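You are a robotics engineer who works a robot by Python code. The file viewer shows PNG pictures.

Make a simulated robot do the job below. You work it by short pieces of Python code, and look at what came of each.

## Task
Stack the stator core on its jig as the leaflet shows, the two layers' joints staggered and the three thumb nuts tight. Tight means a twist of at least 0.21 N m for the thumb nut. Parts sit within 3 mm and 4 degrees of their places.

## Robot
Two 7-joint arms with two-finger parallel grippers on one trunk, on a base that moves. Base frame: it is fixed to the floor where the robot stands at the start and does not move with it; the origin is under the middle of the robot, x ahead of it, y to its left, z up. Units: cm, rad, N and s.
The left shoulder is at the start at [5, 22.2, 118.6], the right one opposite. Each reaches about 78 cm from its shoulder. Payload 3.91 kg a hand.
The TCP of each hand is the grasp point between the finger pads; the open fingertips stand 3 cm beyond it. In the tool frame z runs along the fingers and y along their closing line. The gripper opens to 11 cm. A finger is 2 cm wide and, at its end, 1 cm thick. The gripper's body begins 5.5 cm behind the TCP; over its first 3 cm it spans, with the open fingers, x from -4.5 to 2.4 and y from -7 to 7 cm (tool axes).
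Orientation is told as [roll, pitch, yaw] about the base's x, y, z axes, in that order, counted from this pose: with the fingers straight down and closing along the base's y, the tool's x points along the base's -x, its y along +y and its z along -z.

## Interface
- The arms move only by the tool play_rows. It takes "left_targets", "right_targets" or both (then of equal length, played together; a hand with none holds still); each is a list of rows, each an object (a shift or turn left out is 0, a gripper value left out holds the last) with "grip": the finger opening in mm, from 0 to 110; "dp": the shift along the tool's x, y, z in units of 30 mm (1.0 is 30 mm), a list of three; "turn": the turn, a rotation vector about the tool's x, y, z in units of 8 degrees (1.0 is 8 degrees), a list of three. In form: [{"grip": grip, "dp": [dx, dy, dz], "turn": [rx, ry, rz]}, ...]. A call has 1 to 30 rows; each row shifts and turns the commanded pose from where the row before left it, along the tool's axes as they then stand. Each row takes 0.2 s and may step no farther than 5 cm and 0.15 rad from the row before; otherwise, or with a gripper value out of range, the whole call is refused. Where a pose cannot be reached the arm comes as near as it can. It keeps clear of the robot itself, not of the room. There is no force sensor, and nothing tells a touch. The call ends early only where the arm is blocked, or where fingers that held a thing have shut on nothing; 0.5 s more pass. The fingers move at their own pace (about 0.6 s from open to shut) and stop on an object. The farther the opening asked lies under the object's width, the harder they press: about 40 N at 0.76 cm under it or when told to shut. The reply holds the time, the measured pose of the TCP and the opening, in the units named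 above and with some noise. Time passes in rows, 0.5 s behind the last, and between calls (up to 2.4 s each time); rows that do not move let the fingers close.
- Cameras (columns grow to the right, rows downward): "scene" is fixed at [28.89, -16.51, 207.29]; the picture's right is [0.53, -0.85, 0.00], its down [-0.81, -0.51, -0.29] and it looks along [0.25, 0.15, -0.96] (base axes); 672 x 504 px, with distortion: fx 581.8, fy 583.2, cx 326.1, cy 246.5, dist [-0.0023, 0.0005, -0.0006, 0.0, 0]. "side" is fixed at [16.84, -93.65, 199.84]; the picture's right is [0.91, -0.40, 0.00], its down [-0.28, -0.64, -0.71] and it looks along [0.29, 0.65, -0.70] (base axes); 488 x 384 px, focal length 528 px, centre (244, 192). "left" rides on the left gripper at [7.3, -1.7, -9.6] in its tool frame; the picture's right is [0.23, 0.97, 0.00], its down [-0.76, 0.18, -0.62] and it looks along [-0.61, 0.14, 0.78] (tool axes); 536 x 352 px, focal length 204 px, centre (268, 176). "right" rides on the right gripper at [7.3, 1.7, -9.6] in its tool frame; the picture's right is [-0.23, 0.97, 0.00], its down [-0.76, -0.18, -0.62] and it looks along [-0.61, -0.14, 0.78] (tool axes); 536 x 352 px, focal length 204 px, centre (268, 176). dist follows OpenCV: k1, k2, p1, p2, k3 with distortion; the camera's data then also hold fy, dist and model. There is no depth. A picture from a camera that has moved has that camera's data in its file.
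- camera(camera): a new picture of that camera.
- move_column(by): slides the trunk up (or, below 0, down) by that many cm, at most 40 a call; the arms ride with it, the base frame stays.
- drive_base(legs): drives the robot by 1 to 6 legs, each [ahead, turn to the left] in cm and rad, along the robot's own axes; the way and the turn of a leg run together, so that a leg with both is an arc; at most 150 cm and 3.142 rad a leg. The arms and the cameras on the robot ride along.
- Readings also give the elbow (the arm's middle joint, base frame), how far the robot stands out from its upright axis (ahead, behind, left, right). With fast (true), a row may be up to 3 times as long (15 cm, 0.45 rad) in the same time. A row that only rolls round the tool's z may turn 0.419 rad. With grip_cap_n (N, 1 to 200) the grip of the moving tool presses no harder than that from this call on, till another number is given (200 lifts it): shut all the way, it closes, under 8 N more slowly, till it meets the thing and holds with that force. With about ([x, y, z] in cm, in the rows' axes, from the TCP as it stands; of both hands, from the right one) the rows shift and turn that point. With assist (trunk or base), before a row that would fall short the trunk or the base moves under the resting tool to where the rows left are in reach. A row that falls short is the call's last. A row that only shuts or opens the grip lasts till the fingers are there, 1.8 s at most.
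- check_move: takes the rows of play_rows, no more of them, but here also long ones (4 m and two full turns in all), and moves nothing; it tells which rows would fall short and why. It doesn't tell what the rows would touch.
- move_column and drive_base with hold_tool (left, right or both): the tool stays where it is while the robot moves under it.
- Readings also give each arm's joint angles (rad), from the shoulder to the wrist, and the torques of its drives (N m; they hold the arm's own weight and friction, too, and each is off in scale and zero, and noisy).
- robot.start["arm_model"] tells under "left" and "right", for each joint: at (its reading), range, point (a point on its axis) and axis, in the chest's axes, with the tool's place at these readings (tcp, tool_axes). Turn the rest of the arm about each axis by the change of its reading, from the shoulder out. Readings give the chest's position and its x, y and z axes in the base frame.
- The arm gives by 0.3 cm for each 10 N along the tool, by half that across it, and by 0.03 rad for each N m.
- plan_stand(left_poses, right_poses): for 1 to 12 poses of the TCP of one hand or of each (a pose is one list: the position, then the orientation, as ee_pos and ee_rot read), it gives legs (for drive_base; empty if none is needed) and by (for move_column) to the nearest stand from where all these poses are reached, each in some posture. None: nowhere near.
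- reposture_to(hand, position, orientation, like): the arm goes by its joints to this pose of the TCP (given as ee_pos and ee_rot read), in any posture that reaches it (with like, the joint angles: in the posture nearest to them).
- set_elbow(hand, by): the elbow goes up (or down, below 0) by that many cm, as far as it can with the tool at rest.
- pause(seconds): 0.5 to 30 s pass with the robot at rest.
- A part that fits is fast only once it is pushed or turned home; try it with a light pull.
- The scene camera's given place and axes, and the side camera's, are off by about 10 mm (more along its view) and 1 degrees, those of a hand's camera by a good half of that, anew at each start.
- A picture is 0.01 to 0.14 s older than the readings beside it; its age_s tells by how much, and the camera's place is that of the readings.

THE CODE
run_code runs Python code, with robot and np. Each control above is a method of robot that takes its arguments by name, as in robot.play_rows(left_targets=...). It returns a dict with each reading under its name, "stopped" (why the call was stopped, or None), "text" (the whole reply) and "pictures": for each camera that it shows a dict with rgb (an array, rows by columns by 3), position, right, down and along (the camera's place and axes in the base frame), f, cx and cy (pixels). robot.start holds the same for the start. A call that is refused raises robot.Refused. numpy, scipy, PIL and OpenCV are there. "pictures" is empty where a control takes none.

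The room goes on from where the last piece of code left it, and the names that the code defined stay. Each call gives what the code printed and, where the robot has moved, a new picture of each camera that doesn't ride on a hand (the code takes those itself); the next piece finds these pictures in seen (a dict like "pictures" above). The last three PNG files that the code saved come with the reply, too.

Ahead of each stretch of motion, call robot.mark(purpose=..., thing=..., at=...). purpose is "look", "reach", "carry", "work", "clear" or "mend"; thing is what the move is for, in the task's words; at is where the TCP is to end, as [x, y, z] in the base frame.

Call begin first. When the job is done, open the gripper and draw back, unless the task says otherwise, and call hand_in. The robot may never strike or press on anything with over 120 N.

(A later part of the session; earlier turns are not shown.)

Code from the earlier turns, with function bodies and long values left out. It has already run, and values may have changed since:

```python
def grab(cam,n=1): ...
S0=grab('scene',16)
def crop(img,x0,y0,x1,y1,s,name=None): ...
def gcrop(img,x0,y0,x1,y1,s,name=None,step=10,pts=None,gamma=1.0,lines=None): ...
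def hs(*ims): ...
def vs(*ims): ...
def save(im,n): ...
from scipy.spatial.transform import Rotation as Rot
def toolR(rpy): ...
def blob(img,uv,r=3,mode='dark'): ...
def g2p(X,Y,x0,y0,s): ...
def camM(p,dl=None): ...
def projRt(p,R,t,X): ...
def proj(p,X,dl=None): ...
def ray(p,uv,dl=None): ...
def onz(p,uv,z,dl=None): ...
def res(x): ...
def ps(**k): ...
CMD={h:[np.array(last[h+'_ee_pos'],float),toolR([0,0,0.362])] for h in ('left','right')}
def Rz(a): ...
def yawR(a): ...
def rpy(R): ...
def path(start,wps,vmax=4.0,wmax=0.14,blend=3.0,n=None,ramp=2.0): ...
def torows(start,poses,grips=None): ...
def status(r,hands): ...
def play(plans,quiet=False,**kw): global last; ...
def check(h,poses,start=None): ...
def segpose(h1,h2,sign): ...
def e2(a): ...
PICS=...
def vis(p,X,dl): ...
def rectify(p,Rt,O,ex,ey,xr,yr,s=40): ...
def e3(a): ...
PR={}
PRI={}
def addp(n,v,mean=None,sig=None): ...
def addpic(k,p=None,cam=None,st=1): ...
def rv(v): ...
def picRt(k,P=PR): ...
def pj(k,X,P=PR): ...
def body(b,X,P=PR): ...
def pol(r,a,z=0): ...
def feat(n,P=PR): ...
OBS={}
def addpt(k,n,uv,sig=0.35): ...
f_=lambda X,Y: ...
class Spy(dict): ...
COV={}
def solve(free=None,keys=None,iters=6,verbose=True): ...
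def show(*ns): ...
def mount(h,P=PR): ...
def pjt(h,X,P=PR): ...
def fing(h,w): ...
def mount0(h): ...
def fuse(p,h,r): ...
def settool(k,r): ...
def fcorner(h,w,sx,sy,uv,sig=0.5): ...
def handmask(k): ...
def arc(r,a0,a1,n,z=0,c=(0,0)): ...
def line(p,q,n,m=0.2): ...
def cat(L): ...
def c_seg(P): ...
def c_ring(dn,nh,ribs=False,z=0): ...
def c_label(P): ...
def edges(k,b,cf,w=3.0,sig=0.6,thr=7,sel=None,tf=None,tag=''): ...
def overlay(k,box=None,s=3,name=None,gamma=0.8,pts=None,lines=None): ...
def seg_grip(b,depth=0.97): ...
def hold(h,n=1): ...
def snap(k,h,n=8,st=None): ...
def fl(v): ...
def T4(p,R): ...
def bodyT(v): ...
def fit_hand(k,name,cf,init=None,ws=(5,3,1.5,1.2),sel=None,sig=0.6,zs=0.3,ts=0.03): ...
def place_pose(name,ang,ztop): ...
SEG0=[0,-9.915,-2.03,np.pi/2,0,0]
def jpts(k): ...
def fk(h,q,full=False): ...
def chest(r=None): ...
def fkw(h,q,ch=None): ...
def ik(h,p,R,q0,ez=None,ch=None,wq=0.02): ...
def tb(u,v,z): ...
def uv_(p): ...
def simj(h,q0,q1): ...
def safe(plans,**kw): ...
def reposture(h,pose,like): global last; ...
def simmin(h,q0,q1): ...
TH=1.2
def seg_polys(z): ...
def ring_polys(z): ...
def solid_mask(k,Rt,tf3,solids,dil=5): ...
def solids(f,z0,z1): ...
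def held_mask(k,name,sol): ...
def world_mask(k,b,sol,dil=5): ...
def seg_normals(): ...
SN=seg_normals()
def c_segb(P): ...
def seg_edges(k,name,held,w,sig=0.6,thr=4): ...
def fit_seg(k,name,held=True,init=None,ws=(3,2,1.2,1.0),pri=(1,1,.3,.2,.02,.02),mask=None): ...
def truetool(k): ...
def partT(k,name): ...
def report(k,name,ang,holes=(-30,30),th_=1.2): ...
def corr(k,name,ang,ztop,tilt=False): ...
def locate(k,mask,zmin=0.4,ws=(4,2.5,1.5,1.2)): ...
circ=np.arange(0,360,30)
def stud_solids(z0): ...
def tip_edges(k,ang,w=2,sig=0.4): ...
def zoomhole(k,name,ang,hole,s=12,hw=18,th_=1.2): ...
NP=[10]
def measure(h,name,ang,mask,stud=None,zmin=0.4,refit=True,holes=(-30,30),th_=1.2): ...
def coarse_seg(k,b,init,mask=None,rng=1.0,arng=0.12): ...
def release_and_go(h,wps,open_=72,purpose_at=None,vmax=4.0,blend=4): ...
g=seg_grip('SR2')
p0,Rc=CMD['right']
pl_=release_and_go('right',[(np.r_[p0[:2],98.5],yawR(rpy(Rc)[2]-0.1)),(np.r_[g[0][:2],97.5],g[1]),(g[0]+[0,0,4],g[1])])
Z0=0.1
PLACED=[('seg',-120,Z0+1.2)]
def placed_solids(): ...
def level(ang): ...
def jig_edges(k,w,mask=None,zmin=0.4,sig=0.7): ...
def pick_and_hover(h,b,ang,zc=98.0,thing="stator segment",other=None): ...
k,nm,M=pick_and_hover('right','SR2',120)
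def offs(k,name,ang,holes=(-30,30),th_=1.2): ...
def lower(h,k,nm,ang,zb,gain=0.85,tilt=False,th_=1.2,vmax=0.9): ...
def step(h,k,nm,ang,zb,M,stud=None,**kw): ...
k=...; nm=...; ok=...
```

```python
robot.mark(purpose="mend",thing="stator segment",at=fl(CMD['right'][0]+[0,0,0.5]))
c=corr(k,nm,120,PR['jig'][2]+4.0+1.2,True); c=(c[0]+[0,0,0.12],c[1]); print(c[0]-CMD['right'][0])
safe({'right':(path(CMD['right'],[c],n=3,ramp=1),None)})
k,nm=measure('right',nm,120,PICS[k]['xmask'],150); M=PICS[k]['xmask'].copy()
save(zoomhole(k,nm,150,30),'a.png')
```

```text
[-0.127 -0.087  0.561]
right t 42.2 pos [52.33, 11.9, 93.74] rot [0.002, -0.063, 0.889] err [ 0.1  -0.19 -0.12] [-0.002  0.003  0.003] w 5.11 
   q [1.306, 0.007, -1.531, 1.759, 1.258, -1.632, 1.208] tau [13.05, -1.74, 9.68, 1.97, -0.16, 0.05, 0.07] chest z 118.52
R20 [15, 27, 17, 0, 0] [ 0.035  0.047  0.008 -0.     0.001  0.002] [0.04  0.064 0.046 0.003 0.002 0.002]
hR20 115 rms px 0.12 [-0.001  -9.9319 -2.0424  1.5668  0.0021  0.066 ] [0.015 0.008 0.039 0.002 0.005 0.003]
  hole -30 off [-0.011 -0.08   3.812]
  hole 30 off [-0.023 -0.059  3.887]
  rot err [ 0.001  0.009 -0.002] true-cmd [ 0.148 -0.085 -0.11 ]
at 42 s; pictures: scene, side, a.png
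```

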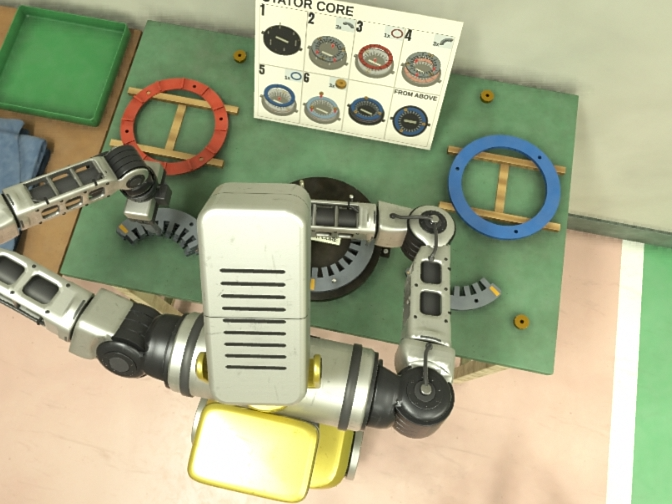

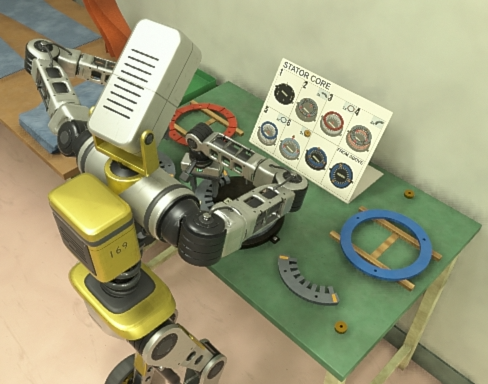

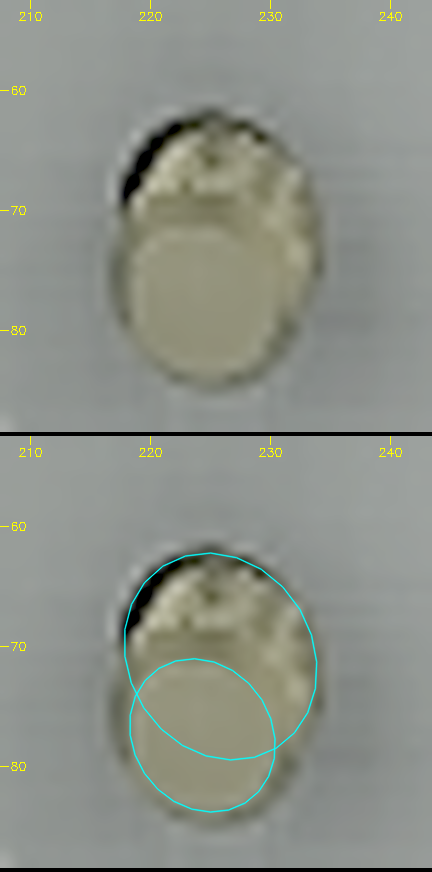

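```python
def jv(u,v,z=0): return Rz(PR['jig'][3])@np.array([u,v,z],float)
def nudge(h,d,dyaw=0,about=None,zlate=0):
    p,R=CMD[h]; p=p+d
    if dyaw: 
        p=about+Rz(dyaw)@(p-about); R=Rz(dyaw)@R
    ps_=[(p,R)]+([(p+[0,0,zlate],R)] if zlate else [])
    return safe({h:(ps_,None)})
nudge('right',jv(0.02,0.065,0.02),zlate=-0.12)
k,nm=measure('right',nm,120,M,150)
```

```text
right t 42.8 pos [52.33, 12.19, 93.86] rot [0.006, -0.06, 0.89] err [0.1  0.03 0.1 ] [-0.002  0.008  0.004] w 5.11 
   q [1.304, 0.003, -1.531, 1.754, 1.258, -1.632, 1.204] tau [12.62, -2.58, 8.95, 1.93, -0.21, 0.03, 0.03] chest z 118.52
R21 [16, 27, 17, 0, 0] [ 0.028 -0.081 -0.007 -0.     0.     0.001] [0.039 0.064 0.046 0.003 0.002 0.002]
hR21 114 rms px 0.13 [-0.0001 -9.9307 -2.0503  1.567   0.0034  0.0662] [0.016 0.008 0.039 0.002 0.005 0.003]
  hole -30 off [0.006 0.029 3.876]
  hole 30 off [0.004 0.034 3.943]
  rot err [ 0.004  0.009 -0.001] true-cmd [ 0.14  -0.057  0.045]
at 43 s; pictures: scene, side
```

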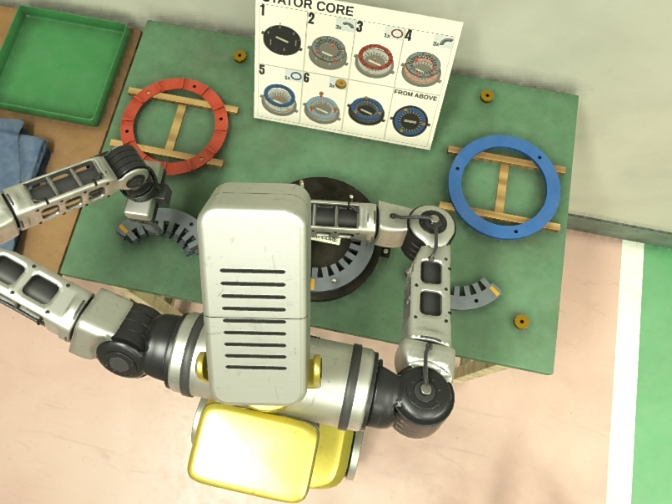

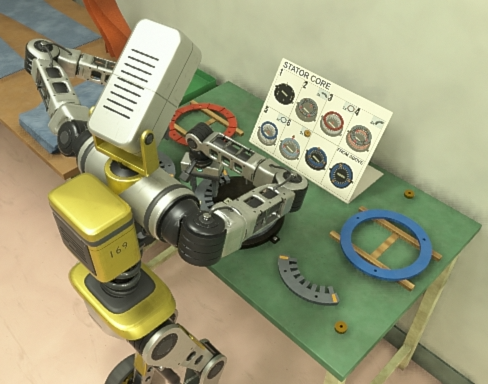

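```python
robot.mark(purpose="carry",thing="stator segment",at=fl(CMD['right'][0]-[0,0,3.8]))
nudge('right',jv(0,-0.015,-0.1),zlate=-0.14)
k,nm=measure('right',nm,120,M,150)
```

```text
right t 43.5 pos [52.35, 12.14, 93.49] rot [0.006, -0.06, 0.89] err [ 0.12 -0.   -0.03] [-0.002  0.008  0.004] w 5.11 
   q [1.3, 0.002, -1.536, 1.752, 1.253, -1.627, 1.203] tau [12.99, -2.86, 9.15, 1.78, -0.24, 0.08, 0.02] chest z 118.52
R22 [16, 27, 16, 0, 0] [ 0.063 -0.004  0.048 -0.     0.     0.001] [0.038 0.064 0.045 0.003 0.002 0.002]
hR22 114 rms px 0.15 [-0.0002 -9.9309 -2.0531  1.567   0.0037  0.0661] [0.016 0.008 0.039 0.002 0.005 0.003]
  hole -30 off [0.023 0.048 3.6  ]
  hole 30 off [0.019 0.055 3.667]
  rot err [ 0.004  0.009 -0.001] true-cmd [ 0.144 -0.02   0.009]
at 44 s; pictures: scene, side
```

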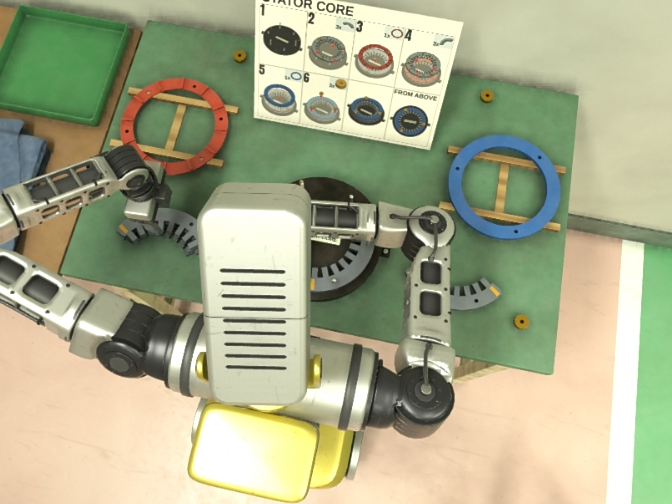

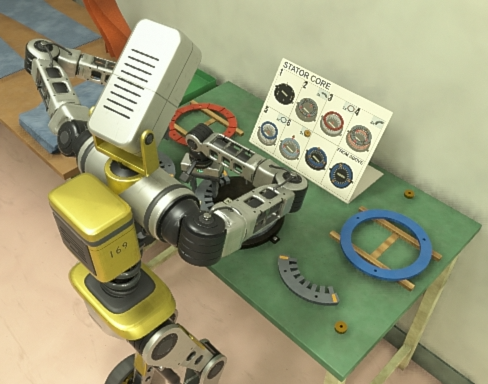

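```python
k,nm,ok,o=step('right',k,nm,120,2.72,M,150,gain=0.8,tilt=True)
if o[0,2]<2.8:
    k,nm,ok,o=step('right',k,nm,120,Z0-0.2,M,150,gain=0.5,tilt=True)
overlay(k,(0,0,400,230),3.5,'a.png',gamma=0.6);
```

```text
right t 44.6 pos [52.22, 12.04, 92.6] rot [-0.007, -0.074, 0.887] err [ 0.02 -0.06 -0.  ] [ 0.001 -0.002 -0.001] w 5.11 
   q [1.288, 0.002, -1.557, 1.756, 1.223, -1.616, 1.216] tau [12.13, -2.94, 8.83, 2.24, 0.09, 0.16, 0.11] chest z 118.53
R23 [15, 26, 16, 0, 0] [0.079 0.002 0.017 0.    0.001 0.   ] [0.035 0.06  0.043 0.003 0.002 0.002]
hR23 113 rms px 0.12 [-0.0048 -9.9338 -2.0491  1.5663  0.0028  0.0666] [0.016 0.008 0.039 0.002 0.005 0.003]
  hole -30 off [-0.009 -0.016  2.755]
  hole 30 off [-0.038  0.035  2.666]
  rot err [-0.    -0.009 -0.005] true-cmd [ 0.081 -0.04   0.002]
  -> 2.72 OK
right t 46.1 pos [52.31, 12.16, 90.17] rot [0.001, -0.07, 0.891] err [0.08 0.06 0.38] [0.005 0.002 0.001] w 5.11 
   q [1.244, 0.007, -1.597, 1.73, 1.178, -1.569, 1.194] tau [10.35, -2.35, 7.3, 1.93, 0.05, 0.44, 0.1] chest z 118.54
R24 [14, 24, 19, 0, 0] [ 0.006 -0.084 -0.063 -0.     0.001  0.001] [0.031 0.024 0.039 0.002 0.002 0.001]
hR24 107 rms px 0.1 [ 0.0011 -9.9315 -2.0419  1.5672  0.0025  0.0658] [0.016 0.008 0.04  0.002 0.005 0.004]
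  hole -30 off [-0.059  0.026  0.177]
  hole 30 off [-0.054  0.019  0.133]
  rot err [ 0.004 -0.002  0.001] true-cmd [ 0.051 -0.049  0.253]
  -> -0.1 BLOCKED
at 46 s; pictures: scene, side, a.png
```

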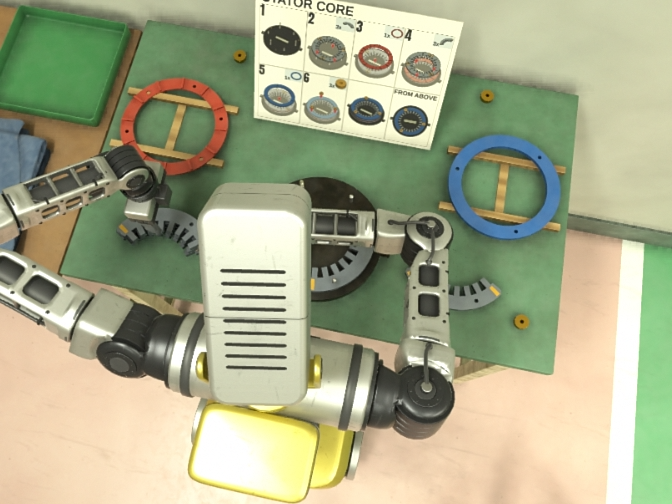

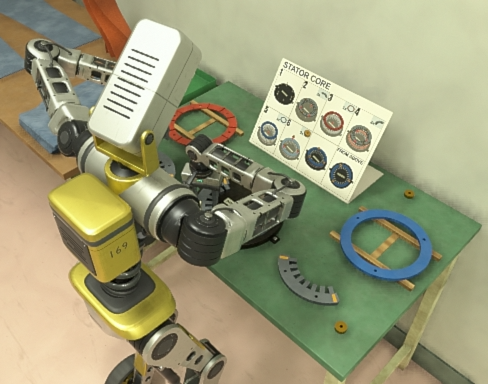

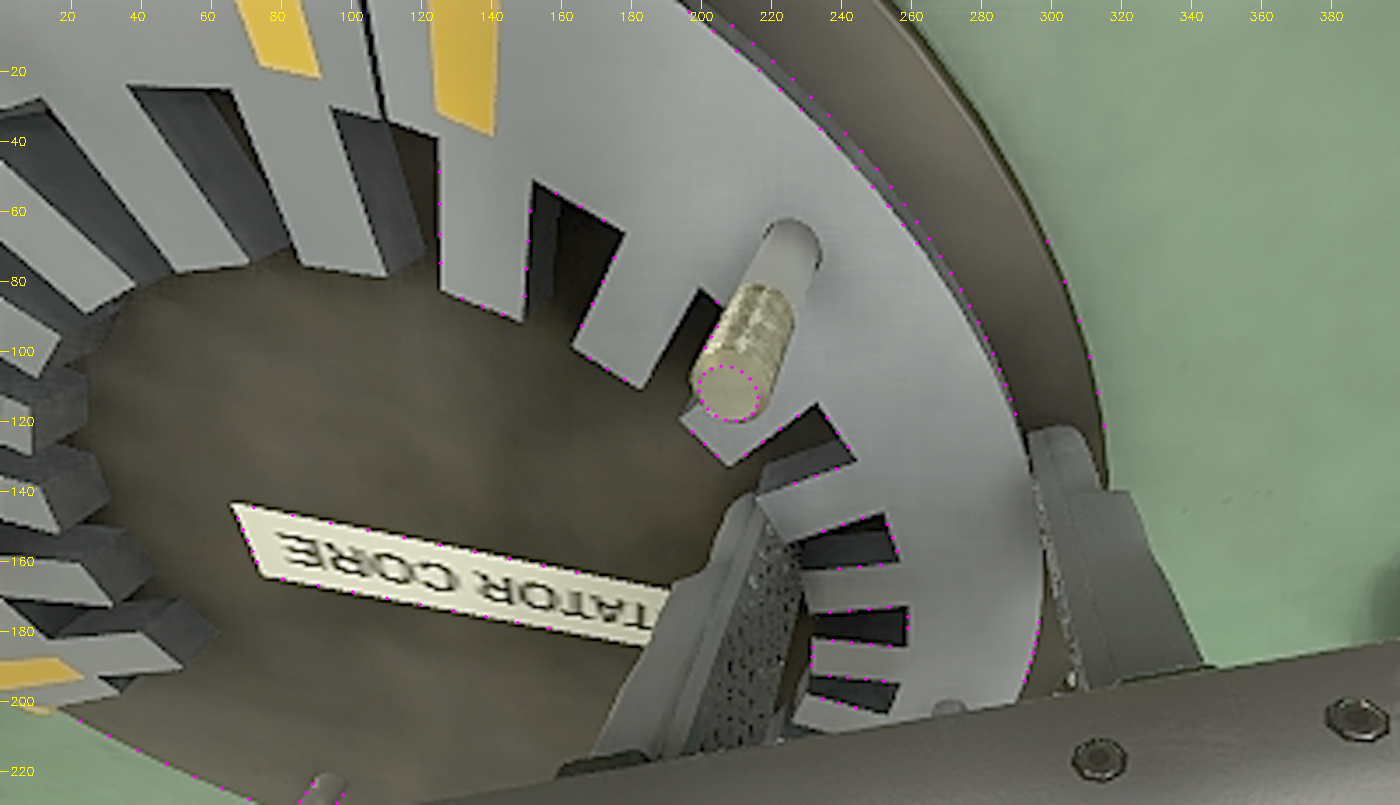

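```python
PLACED.append(('seg',120,Z0+1.2))
addp('SR3',PR['SR2']-[0,0,1.2,0]); g=seg_grip('SR3'); p0,Rc=CMD['right']
robot.mark(purpose="clear",thing="stator segment",at=fl(g[0]+[0,0,5]))
pl_=release_and_go('right',[(np.r_[p0[:2],98.5],yawR(rpy(Rc)[2]+0.1)),(np.r_[g[0][:2],97.5],g[1]),(g[0]+[0,0,5],g[1])])
safe({'right':pl_})
k='R%d'%NP[0]; NP[0]+=1; snap(k,'right'); KR3=k
v=coarse_seg(k,'SR3',PR['SR3']); fit_seg(k,'SR3',held=False,init=v,ws=(3,2,1.5,1.0),pri=(1,1,.1,.2)); print(seg_grip('SR3')[0])
overlay(k,(100,0,436,230),3,'a.png')
gL=seg_grip('SL1'); done=False
for z,ez in ((95,114),(97,114),(97,112)):
    B_=(np.r_[gL[0][:2],z],gL[1]); q1,e1=ik('left',*B_,[1,1.2,-1,2.1,1.5,-1.6,-1],ez); print(q1,e1)
    try:
        robot.mark(purpose="reach",thing="stator segment",at=fl(gL[0])); reposture('left',B_,q1); done=True; break
    except robot.Refused as e: print(e)
k='L%d'%NP[0]; NP[0]+=1; snap(k,'left')
fit_seg(k,'SL1b',held=False,init=PR['SL1'],ws=(3,2,1.5,1.0),pri=(1,1,.1,.2)); print(seg_grip('SL1b')[0],gL[0])
overlay(k,(100,0,436,230),3,'b.png');
```

```text
right t 49.7 pos [63.89, -24.87, 92.91] rot [0.0, 0.003, 1.934] err [ 0.03 -0.18 -0.06] [-0.003 -0.001  0.   ] w 7.2 
   q [1.173, 1.419, -1.431, 2.342, 1.349, -1.431, -0.635] tau [5.76, 3.74, 5.35, 1.25, -0.06, -0.04, 0.09] chest z 118.55
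SR3 147 rms px 0.12 [ 73.6677 -21.8981  86.0074  -2.8145] [0.007 0.016 0.019 0.001]
[ 64.259 -25.027  88.037]
[ 0.732  1.372 -0.828  2.166  1.401 -1.582 -0.77 ] 3.6094897023183174e-05
left t 52.7 pos [45.35, 35.4, 94.94] rot [-0.002, -0.002, -1.14] err [-0.02 -0.1  -0.06] [-0.003  0.001  0.001] w 7.38 
   q [0.709, 1.363, -0.799, 2.159, 1.398, -1.592, -0.775] tau [6.52, 5.89, 5.84, 0.81, 0.02, -0.11, 0.07] chest z 118.53
SL1b 157 rms px 0.15 [36.3028 31.3043 88.3338  0.43  ] [0.009 0.011 0.018 0.001]
[45.34  35.384 90.364] [45.373 35.501 90.428]
at 53 s; pictures: scene, side, a.png, b.png
```

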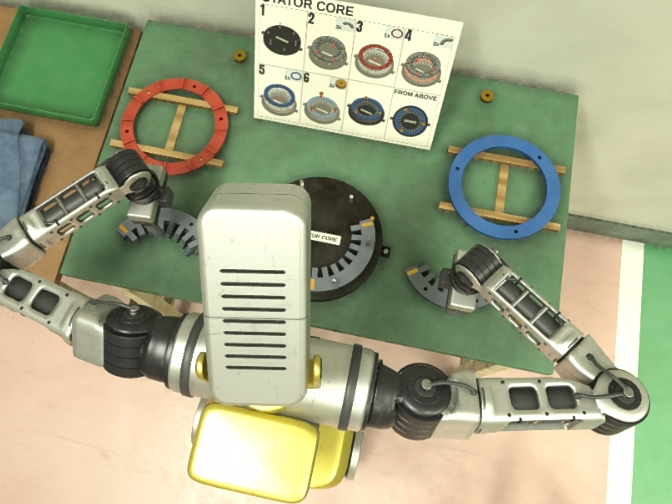

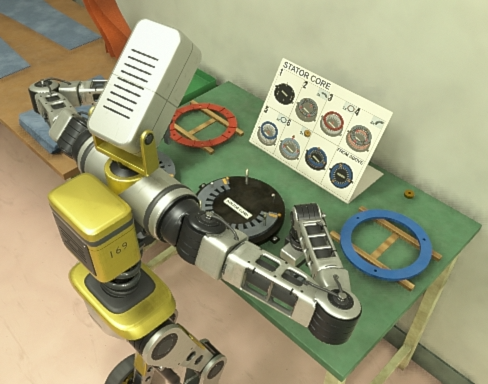

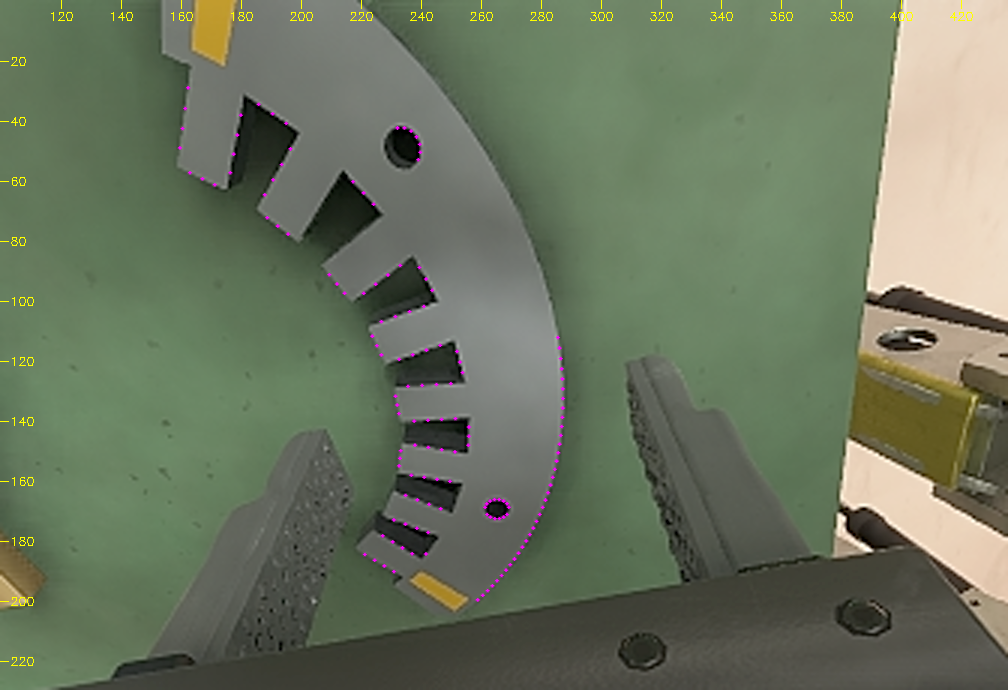

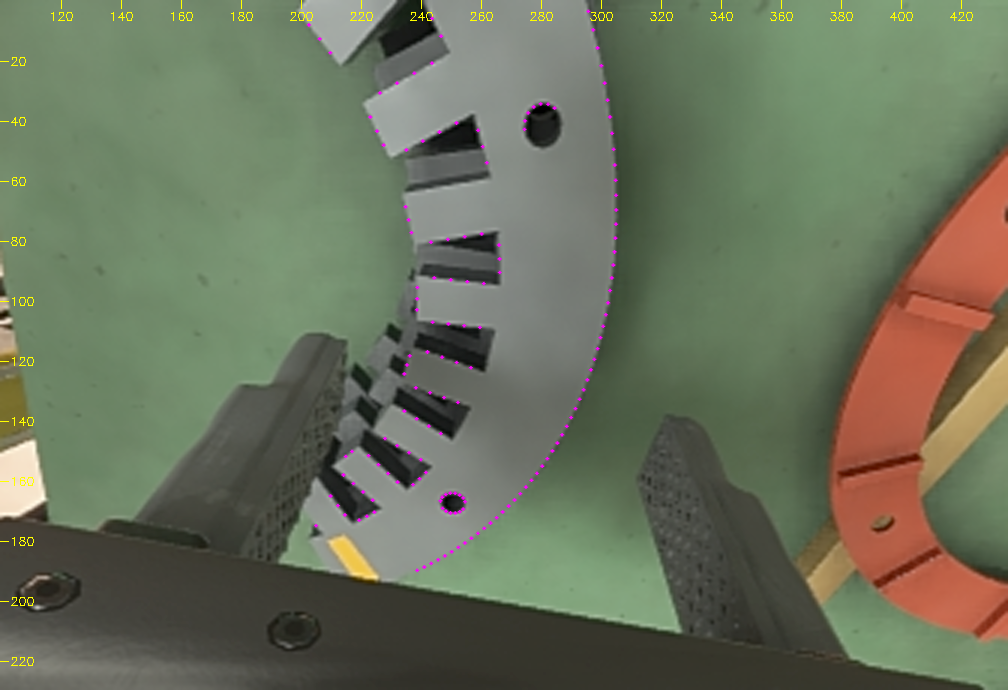

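```python
for q in ((254,118),(430,149.5)): print(uv_(onz(S0,q,84.8,PR['cam_scene'])))
PR['SL1b'][:]=(PR['SL1b']+PR['SL1'])/2
k,nm,M=pick_and_hover('left','SL1b',0)
overlay(k,(0,0,400,230),3.5,'a.png',gamma=0.6);
```

```text
[26.348 20.955 84.8  ]
[ 26.557 -21.193  84.8  ]
left t 55.0 pos [45.21, 35.55, 90.4] rot [-0.002, -0.002, -1.14] err [-0.15  0.11  0.  ] [-0.003  0.001  0.001] w 5.15 
   q [0.62, 1.34, -0.857, 2.119, 1.295, -1.482, -0.785] tau [6.42, 6.53, 5.65, 1.24, 0.14, -0.08, 0.04] chest z 118.53
hL27 104 rms px 0.19 [-0.0383 -9.8952 -2.0649  1.5682 -0.0018 -0.001 ] [0.015 0.009 0.061 0.002 0.007 0.004]
left t 58.5 pos [69.4, 9.57, 96.34] rot [0.003, 0.004, -1.202] err [-0.01  0.12 -0.12] [ 0.005 -0.001  0.001] w 5.15 
   q [1.335, 0.19, -1.346, 1.403, 1.307, -1.705, -0.398] tau [16.4, -0.59, 8.29, 2.03, 0.11, -0.04, 0.04] chest z 118.5
L28 [5, 38, 8, 0, 0] [ 0.037 -0.151  0.154 -0.001 -0.001  0.002] [0.061 0.055 0.045 0.003 0.003 0.001]
hL28 104 rms px 0.16 [-0.0338 -9.8928 -2.0455  1.5686 -0.003   0.0011] [0.015 0.009 0.061 0.002 0.007 0.004]
  hole -30 off [ 0.068 -0.099  6.56 ]
  hole 30 off [ 0.027 -0.099  6.597]
  rot err [0.003 0.001 0.004] true-cmd [ 0.078 -0.08   0.071]
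at 59 s; pictures: scene, side, a.png
```

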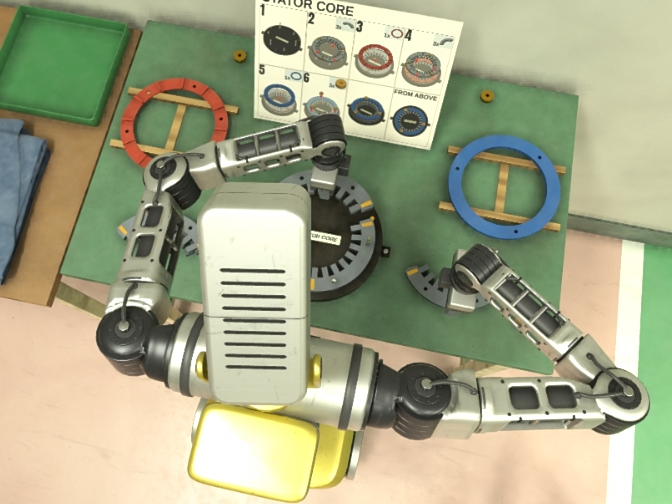

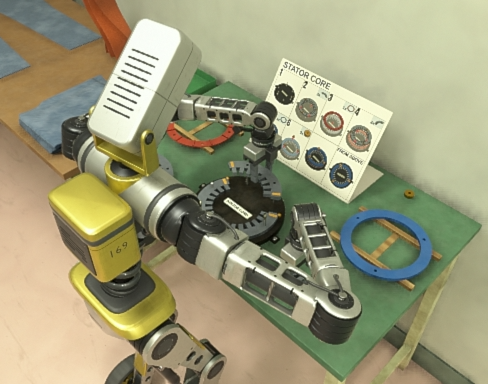

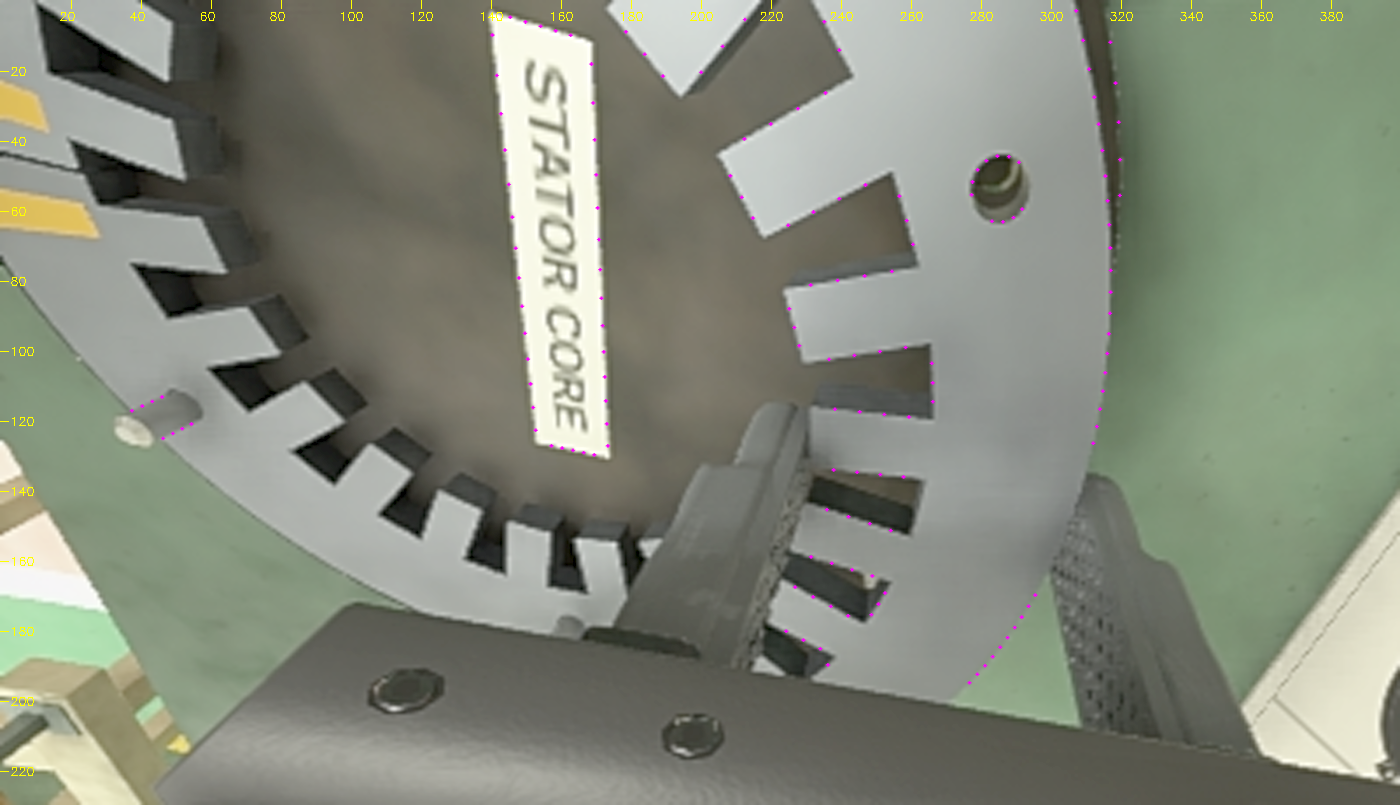

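```python
def pname(kind,a,z): return 'P%s%d_%d'%(kind,a,round(z*10))
def placed_edges(k,w,mask=None,sig=0.8):
    p=PICS[k]; base=mask if mask is not None else np.zeros(p['rgb'].shape[:2],np.uint8); out=[]
    R,t=picRt(k)
    for kind,a,z in PLACED:
        if kind!='seg': continue
        nm_=pname(kind,a,z)
        if nm_ not in PR: addp(nm_,[0,0,z,np.radians(a)],None,[.04,.04,.05,.003])
        up=[np.vstack([pol(.42,circ,z),pol(.42,circ,max(z,6.1 if i%2==0 else 2.95))])+pol(11,30+60*i) for i in range(6)]
        for k2,a2,z2 in PLACED:
            if z2>z+0.2: up+=[S@Rz(np.radians(a2)).T for S in solids(seg_polys,z2,z2-1.2)] if k2=='seg' else solids(ring_polys,z2,z2-(0.8 if k2=='red' else 1.2))
        p['xmask']=base|world_mask(k,'jig',up)
        tf=lambda X,P,nm_=nm_:pj(k,body('jig',body(nm_,X,P),P),P)
        cam=(np.linalg.inv(bodyT(PR['jig'])@bodyT(PR[nm_]))@np.r_[t,1])[:3]
        X,T=c_seg(PR); vis_=((cam-X)*SN).sum(1)>0; fr=((body('jig',body(nm_,X))-t)@R)[:,2]>2
        uv=tf(X,PR); tt=tf(X+.01*T,PR)-uv; tt/=np.linalg.norm(tt,axis=1)[:,None]; d=tf(X-[0,0,TH],PR)-uv; wd=np.abs(d[:,0]*tt[:,1]-d[:,1]*tt[:,0])
        out.append(edges(k,nm_,c_seg,w=w,tf=tf,sig=sig,thr=6,sel=lambda X,uv:fr&((~vis_)|(wd>max(3.5,1.5*w)))))
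    p['xmask']=base; return out
def locate(k,mask,zmin=0.4,ws=(4,2.5,1.5,1.2)):
    PRI['n_'+k]=(np.zeros(6),np.array([.15]*3+[.003]*3))
    for w in ws: n=jig_edges(k,w,mask,zmin)+placed_edges(k,min(w,2.5),mask); solve(['n_'+k],verbose=False)
    print(k,n,PR['n_'+k],COV['n_'+k])
for k_ in ('R16','R18','R20','R23','R24','L28'):
    locate(k_,held_mask(k_,'h'+k_,solids(seg_polys,0,-TH)),ws=(1.5,1.2))
solve(iters=3)
for k_ in ('R16','R18','R20','R23','R24','L28'):
    locate(k_,held_mask(k_,'h'+k_,solids(seg_polys,0,-TH)),ws=(1.2,))
solve(iters=3); show('jig','jd','tipd','sd','cam_left','cam_right',*[n for n in PR if n[0]=='P'])
for k_ in('R18','R19','R20','R21','R22','R23','R24'): print(k_,offs(k_,'h'+k_,120).ravel())
report(k,nm,0)
k,nm,ok,o=step('left',k,nm,0,5.3,M,gain=1.0)
if ok: k,nm,ok,o=step('left',k,nm,0,4.05,M,30,gain=1.0)
overlay(k,(0,0,400,230),3.5,'a.png',gamma=0.6); save(zoomhole(k,nm,30,30),'b.png')
```

```text
R16 [23, 28, 36, 0, 3, 120, 0] [-0.025  0.049 -0.049  0.002  0.003  0.007] [0.035 0.049 0.036 0.002 0.002 0.001]
R18 [19, 26, 23, 0, 0, 101, 0] [ 0.107  0.051  0.076 -0.    -0.     0.001] [0.013 0.018 0.029 0.001 0.001 0.001]
R20 [15, 27, 18, 0, 0, 101, 0] [ 0.068  0.108  0.048 -0.004  0.003  0.001] [0.013 0.018 0.031 0.001 0.001 0.001]
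R23 [15, 26, 16, 0, 0, 102, 0] [ 0.055  0.022 -0.01  -0.002 -0.001  0.001] [0.013 0.017 0.028 0.001 0.001 0.001]
R24 [14, 24, 19, 0, 0, 63, 0] [-0.008 -0.077 -0.084 -0.001  0.     0.001] [0.011 0.013 0.023 0.001 0.001 0.001]
L28 [5, 38, 8, 0, 0, 92, 21] [-0.011 -0.121  0.137 -0.003 -0.003  0.004] [0.044 0.042 0.041 0.002 0.002 0.001]
cost 533.7 n 8163 it 2
R16 [23, 28, 34, 0, 3, 120, 0] [-0.068  0.049 -0.072  0.003  0.002  0.006] [0.035 0.049 0.036 0.002 0.002 0.001]
R18 [19, 26, 24, 0, 0, 101, 0] [ 0.072  0.044  0.053  0.001 -0.001  0.   ] [0.013 0.018 0.029 0.001 0.001 0.001]
R20 [14, 27, 16, 0, 0, 101, 0] [ 0.034  0.105  0.019 -0.002  0.003  0.   ] [0.013 0.019 0.031 0.001 0.001 0.001]
R23 [15, 26, 15, 0, 0, 102, 0] [ 0.017  0.019 -0.033 -0.    -0.001 -0.   ] [0.013 0.017 0.028 0.001 0.001 0.001]
R24 [14, 24, 19, 0, 0, 64, 0] [-0.041 -0.077 -0.102  0.001 -0.001 -0.   ] [0.011 0.013 0.022 0.001 0.001 0.001]
L28 [5, 38, 8, 0, 0, 90, 21] [ 0.023 -0.123  0.124 -0.    -0.001  0.002] [0.044 0.042 0.041 0.002 0.002 0.001]
cost 532.0 n 8157 it 2
jig [60.1478  5.9561 86.6774  0.3647] +- [0.037 0.038 0.059 0.002]
jd [ 2.9373  6.0564 12.5908  0.904  15.2179 -0.8808  5.0157  1.0177 14.1681  0.1281] +- [0.034 0.055 0.025 0.016 0.029 0.047 0.011 0.003 0.026 0.015]
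tipd [0.2957 6.1032] +- [0.002 0.034]
sd [ 7.3879  9.5618 12.4944  0.5906  0.4284] +- [0.013 0.017 0.022 0.002 0.003]
cam_left [-0.0068  0.5539 -0.0394 -0.0038  0.0046 -0.0089] +- [0.037 0.05  0.066 0.002 0.002 0.002]
cam_right [ 0.5488  0.3339 -0.5229  0.0016  0.0006  0.0053] +- [0.028 0.04  0.051 0.001 0.001 0.001]
Pseg-120_13 [-0.0208  0.0401  1.297  -2.0923] +- [0.01  0.011 0.017 0.001]
Pseg120_13 [-0.0233  0.0151  1.3243  2.094 ] +- [0.031 0.025 0.037 0.003]
R18 [ 0.041 -0.016  4.15   0.054 -0.04   4.22 ]
R19 [-0.044 -0.083  3.19  -0.027 -0.063  3.925]
R20 [-0.015 -0.079  3.806 -0.026 -0.058  3.895]
R21 [0.006 0.03  3.875 0.003 0.036 3.944]
R22 [0.023 0.049 3.599 0.019 0.057 3.667]
R23 [-0.004 -0.017  2.746 -0.034  0.034  2.664]
R24 [-0.047  0.026  0.174 -0.044  0.022  0.124]
  hole -30 off [ 0.065 -0.104  6.558]
  hole 30 off [ 0.026 -0.104  6.594]
  rot err [ 0.003 -0.     0.004] true-cmd [ 0.06  -0.051  0.042]
left t 59.8 pos [69.47, 9.52, 95.06] rot [0.003, 0.002, -1.202] err [ 0.14 -0.01 -0.12] [ 0.003 -0.002  0.005] w 5.15 
   q [1.312, 0.197, -1.356, 1.4, 1.288, -1.682, -0.407] tau [16.29, -1.58, 8.07, 1.7, 0.12, -0.08, -0.01] chest z 118.51
L29 [7, 38, 8, 0, 0, 79, 18] [-0.111 -0.     0.047  0.002 -0.001  0.   ] [0.043 0.039 0.036 0.002 0.002 0.001]
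hL29 104 rms px 0.15 [-0.0141 -9.8938 -2.0327  1.5689 -0.0012  0.0023] [0.015 0.009 0.061 0.002 0.007 0.004]
  hole -30 off [0.037 0.055 5.156]
  hole 30 off [0.012 0.055 5.227]
  rot err [ 0.006 -0.002  0.002] true-cmd [ 0.059  0.001 -0.071]
  -> 5.3 OK
left t 61.1 pos [69.4, 9.47, 93.95] rot [0.001, -0.001, -1.208] err [ 0.07 -0.   -0.09] [-0.001 -0.001  0.001] w 5.15 
   q [1.295, 0.194, -1.367, 1.391, 1.274, -1.663, -0.415] tau [16.41, -0.67, 8.33, 2.57, 0.17, -0.14, 0.08] chest z 118.51
L30 [10, 38, 8, 0, 0, 71, 11] [-0.015 -0.002  0.016  0.003 -0.001  0.001] [0.041 0.035 0.032 0.002 0.002 0.001]
hL30 93 rms px 0.16 [-0.0159 -9.8949 -2.0346  1.5686 -0.0009  0.003 ] [0.015 0.01  0.064 0.002 0.007 0.004]
  hole -30 off [-0.014 -0.029  4.019]
  hole 30 off [ 0.028 -0.029  4.074]
  rot err [ 0.005 -0.003 -0.004] true-cmd [ 0.074 -0.021 -0.074]
  -> 4.05 OK
at 61 s; pictures: scene, side, a.png, b.png
```

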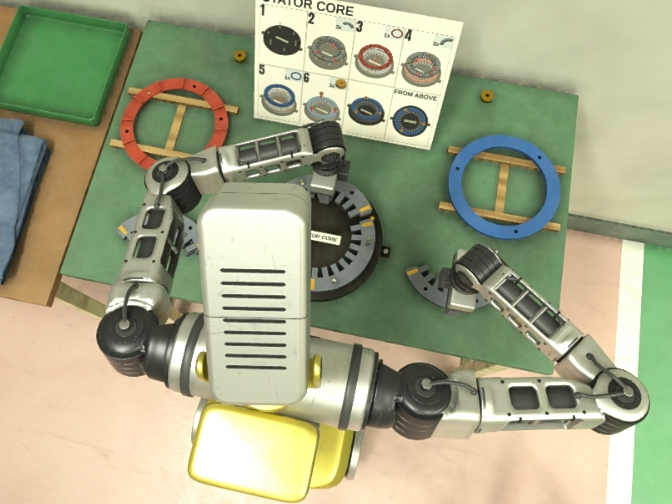

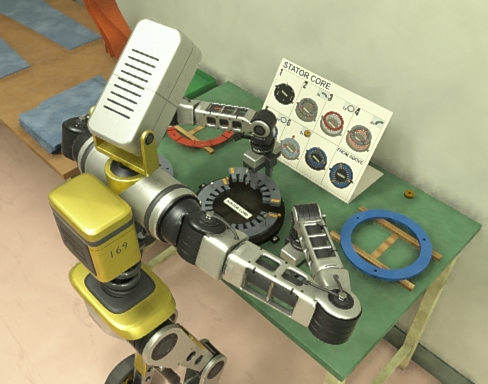

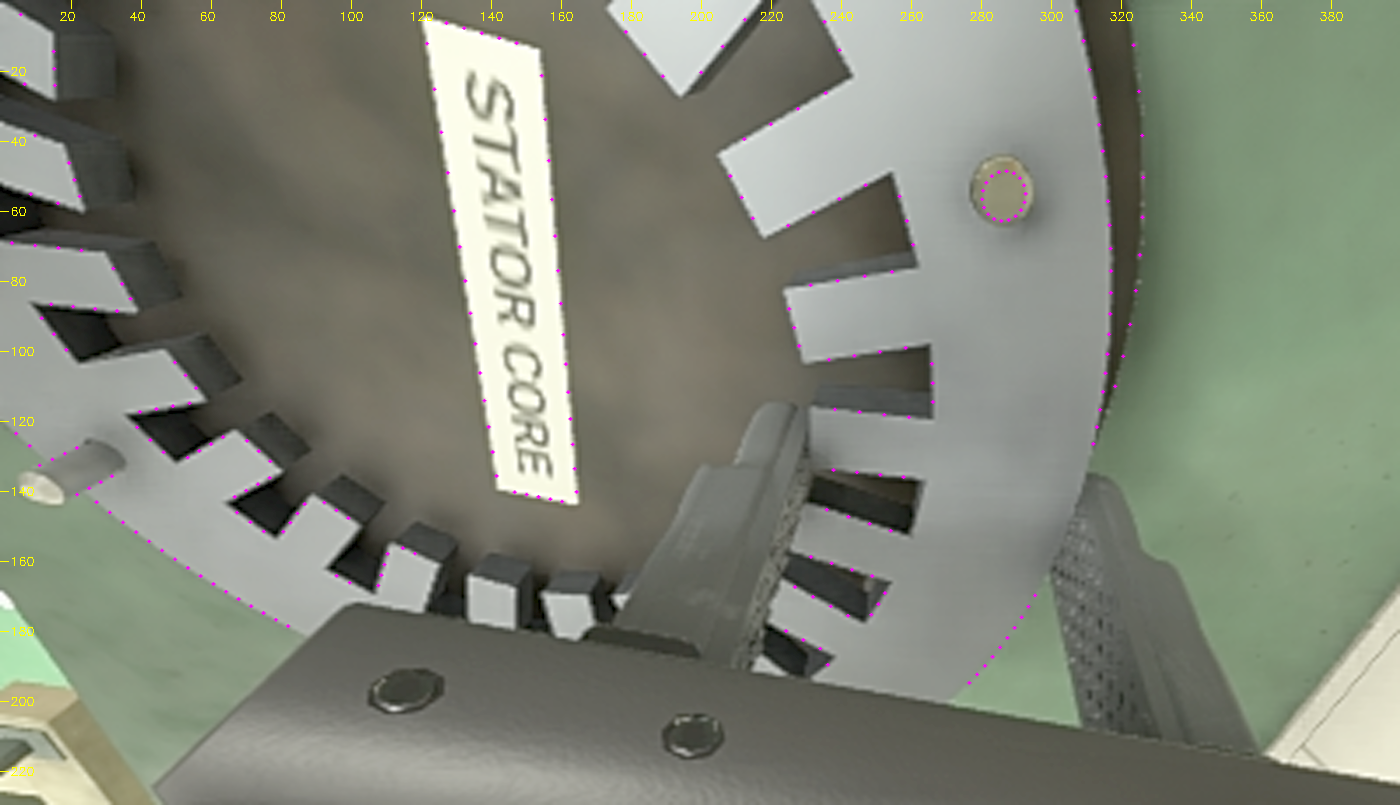

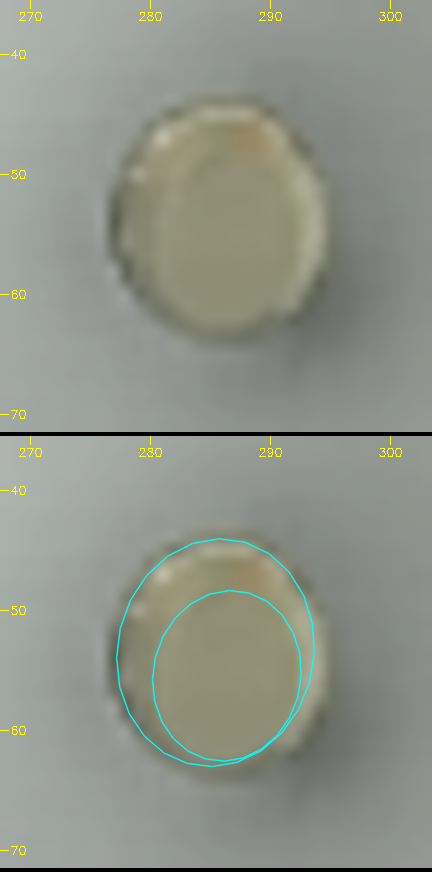

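```python
k,nm,ok,o=step('left',k,nm,0,3.68,M,None,gain=0.6,tilt=True)
if o[1,2]<3.8:
    k,nm,ok,o=step('left',k,nm,0,2.72,M,None,gain=0.7,tilt=True)
```

```text
left t 61.9 pos [69.34, 9.46, 93.5] rot [0.001, -0.001, -1.208] err [ 0.02 -0.04 -0.18] [ 0.003 -0.002 -0.001] w 5.15 
   q [1.286, 0.194, -1.37, 1.389, 1.269, -1.656, -0.417] tau [16.43, -1.06, 8.16, 1.84, 0.17, -0.07, -0.02] chest z 118.51
L31 [11, 38, 8, 0, 0, 67, 9] [ 0.011 -0.042  0.08   0.003 -0.002  0.001] [0.04  0.034 0.03  0.002 0.002 0.001]
hL31 93 rms px 0.14 [-0.016  -9.8947 -2.0401  1.5686 -0.0001  0.0037] [0.015 0.01  0.064 0.002 0.007 0.004]
  hole -30 off [-0.05  -0.029  3.616]
  hole 30 off [-0.005 -0.03   3.677]
  rot err [ 0.005 -0.003 -0.004] true-cmd [ 0.053 -0.06  -0.109]
  -> 3.68 OK
left t 63.2 pos [69.37, 9.58, 92.67] rot [-0.004, -0.009, -1.2] err [ 0.04  0.04 -0.08] [-0.002 -0.     0.004] w 5.15 
   q [1.271, 0.197, -1.372, 1.382, 1.262, -1.639, -0.419] tau [16.22, -1.87, 8.39, 2.22, 0.25, 0.01, -0.01] chest z 118.51
L32 [11, 38, 6, 0, 0, 60, 2] [-0.065 -0.085  0.097  0.003 -0.001 -0.   ] [0.04  0.033 0.029 0.002 0.002 0.001]
hL32 95 rms px 0.14 [-0.0157 -9.8952 -2.0395  1.5688 -0.      0.004 ] [0.015 0.009 0.063 0.002 0.007 0.004]
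  hole -30 off [0.001 0.034 2.878]
  hole 30 off [-0.04   0.034  2.852]
  rot err [-0.002  0.001  0.004] true-cmd [ 0.029 -0.008  0.034]
  -> 2.72 OK
at 63 s; pictures: scene, side
```

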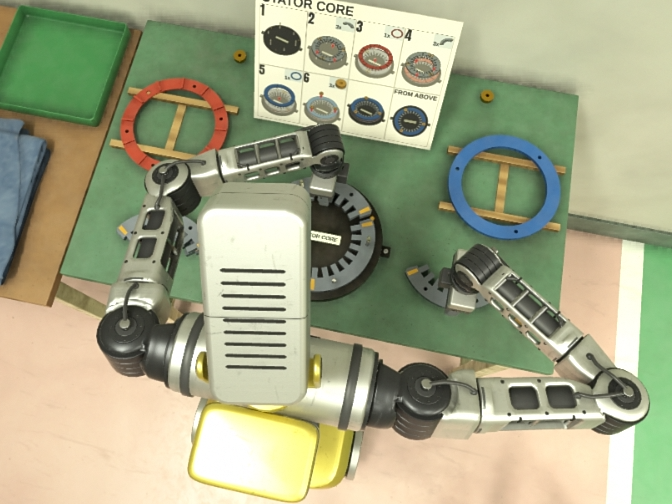

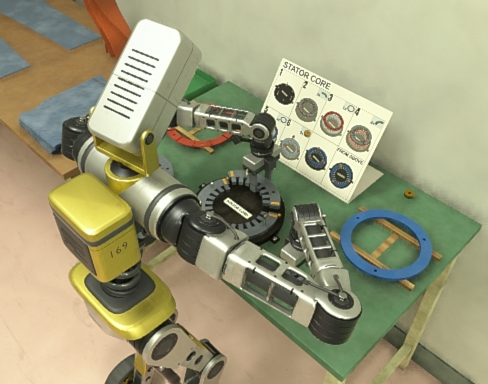

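```python
k,nm,ok,o=step('left',k,nm,0,2.6,M,None,gain=0.5)
if o[0,2]<2.78:
    k,nm,ok,o=step('left',k,nm,0,1.05,M,None,gain=0.6)
    if o[:,2].max()<1.25: k,nm,ok,o=step('left',k,nm,0,Z0-0.2,M,30,gain=0.5)
overlay(k,(0,0,400,230),3.5,'a.png',gamma=0.6);
```

```text
left t 64.0 pos [69.33, 9.64, 92.48] rot [-0.001, -0.01, -1.203] err [-0.01  0.11 -0.  ] [-0.002 -0.004  0.003] w 5.15 
   q [1.267, 0.199, -1.375, 1.386, 1.257, -1.635, -0.419] tau [15.82, -1.61, 8.0, 2.52, 0.53, -0.07, 0.05] chest z 118.51
L33 [11, 38, 5, 0, 0, 57, 0] [-0.029 -0.094  0.03   0.002 -0.001  0.002] [0.041 0.032 0.029 0.002 0.002 0.001]
hL33 96 rms px 0.15 [-0.0158 -9.8949 -2.0375  1.5688 -0.0001  0.004 ] [0.015 0.009 0.063 0.002 0.007 0.004]
  hole -30 off [-0.01   0.038  2.584]
  hole 30 off [-0.043  0.038  2.558]
  rot err [-0.002  0.     0.003] true-cmd [0.003 0.004 0.004]
  -> 2.6 OK
left t 65.4 pos [69.25, 9.42, 90.96] rot [-0.002, -0.011, -1.209] err [-0.12 -0.09 -0.  ] [-0.003 -0.003 -0.001] w 5.15 
   q [1.243, 0.195, -1.388, 1.37, 1.237, -1.607, -0.435] tau [16.88, -1.65, 8.06, 2.58, 0.24, -0.13, 0.02] chest z 118.51
L34 [13, 38, 0, 0, 0, 47, 0] [ 0.063  0.045 -0.012  0.002 -0.001  0.002] [0.039 0.028 0.025 0.002 0.002 0.001]
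hL34 93 rms px 0.14 [-0.011  -9.893  -2.0627  1.5693  0.0033  0.0036] [0.015 0.009 0.064 0.002 0.007 0.004]
  hole -30 off [-0.03  -0.001  1.08 ]
  hole 30 off [ 0.004 -0.001  1.035]
  rot err [-0.004 -0.003 -0.003] true-cmd [-0.    -0.01   0.003]
  -> 1.05 OK
left t 66.6 pos [69.39, 9.48, 90.14] rot [-0.003, -0.008, -1.211] err [ 0.02 -0.03  0.34] [-0.001 -0.001 -0.005] w 5.15 
   q [1.229, 0.19, -1.396, 1.356, 1.225, -1.593, -0.443] tau [14.28, -1.77, 6.74, 2.3, 0.34, -0.12, 0.09] chest z 118.52
L35 [13, 32, 0, 0, 0, 36, 0] [-0.005 -0.003 -0.023  0.003 -0.001  0.001] [0.039 0.026 0.023 0.002 0.002 0.001]
hL35 93 rms px 0.14 [-0.0124 -9.8937 -2.0861  1.5688  0.0057  0.0078] [0.015 0.009 0.064 0.002 0.007 0.004]
  hole -30 off [-0.014 -0.008  0.157]
  hole 30 off [ 0.043 -0.009  0.173]
  rot err [ 0.002 -0.007 -0.005] true-cmd [ 0.016 -0.019  0.271]
  -> -0.1 BLOCKED
at 67 s; pictures: scene, side, a.png
```

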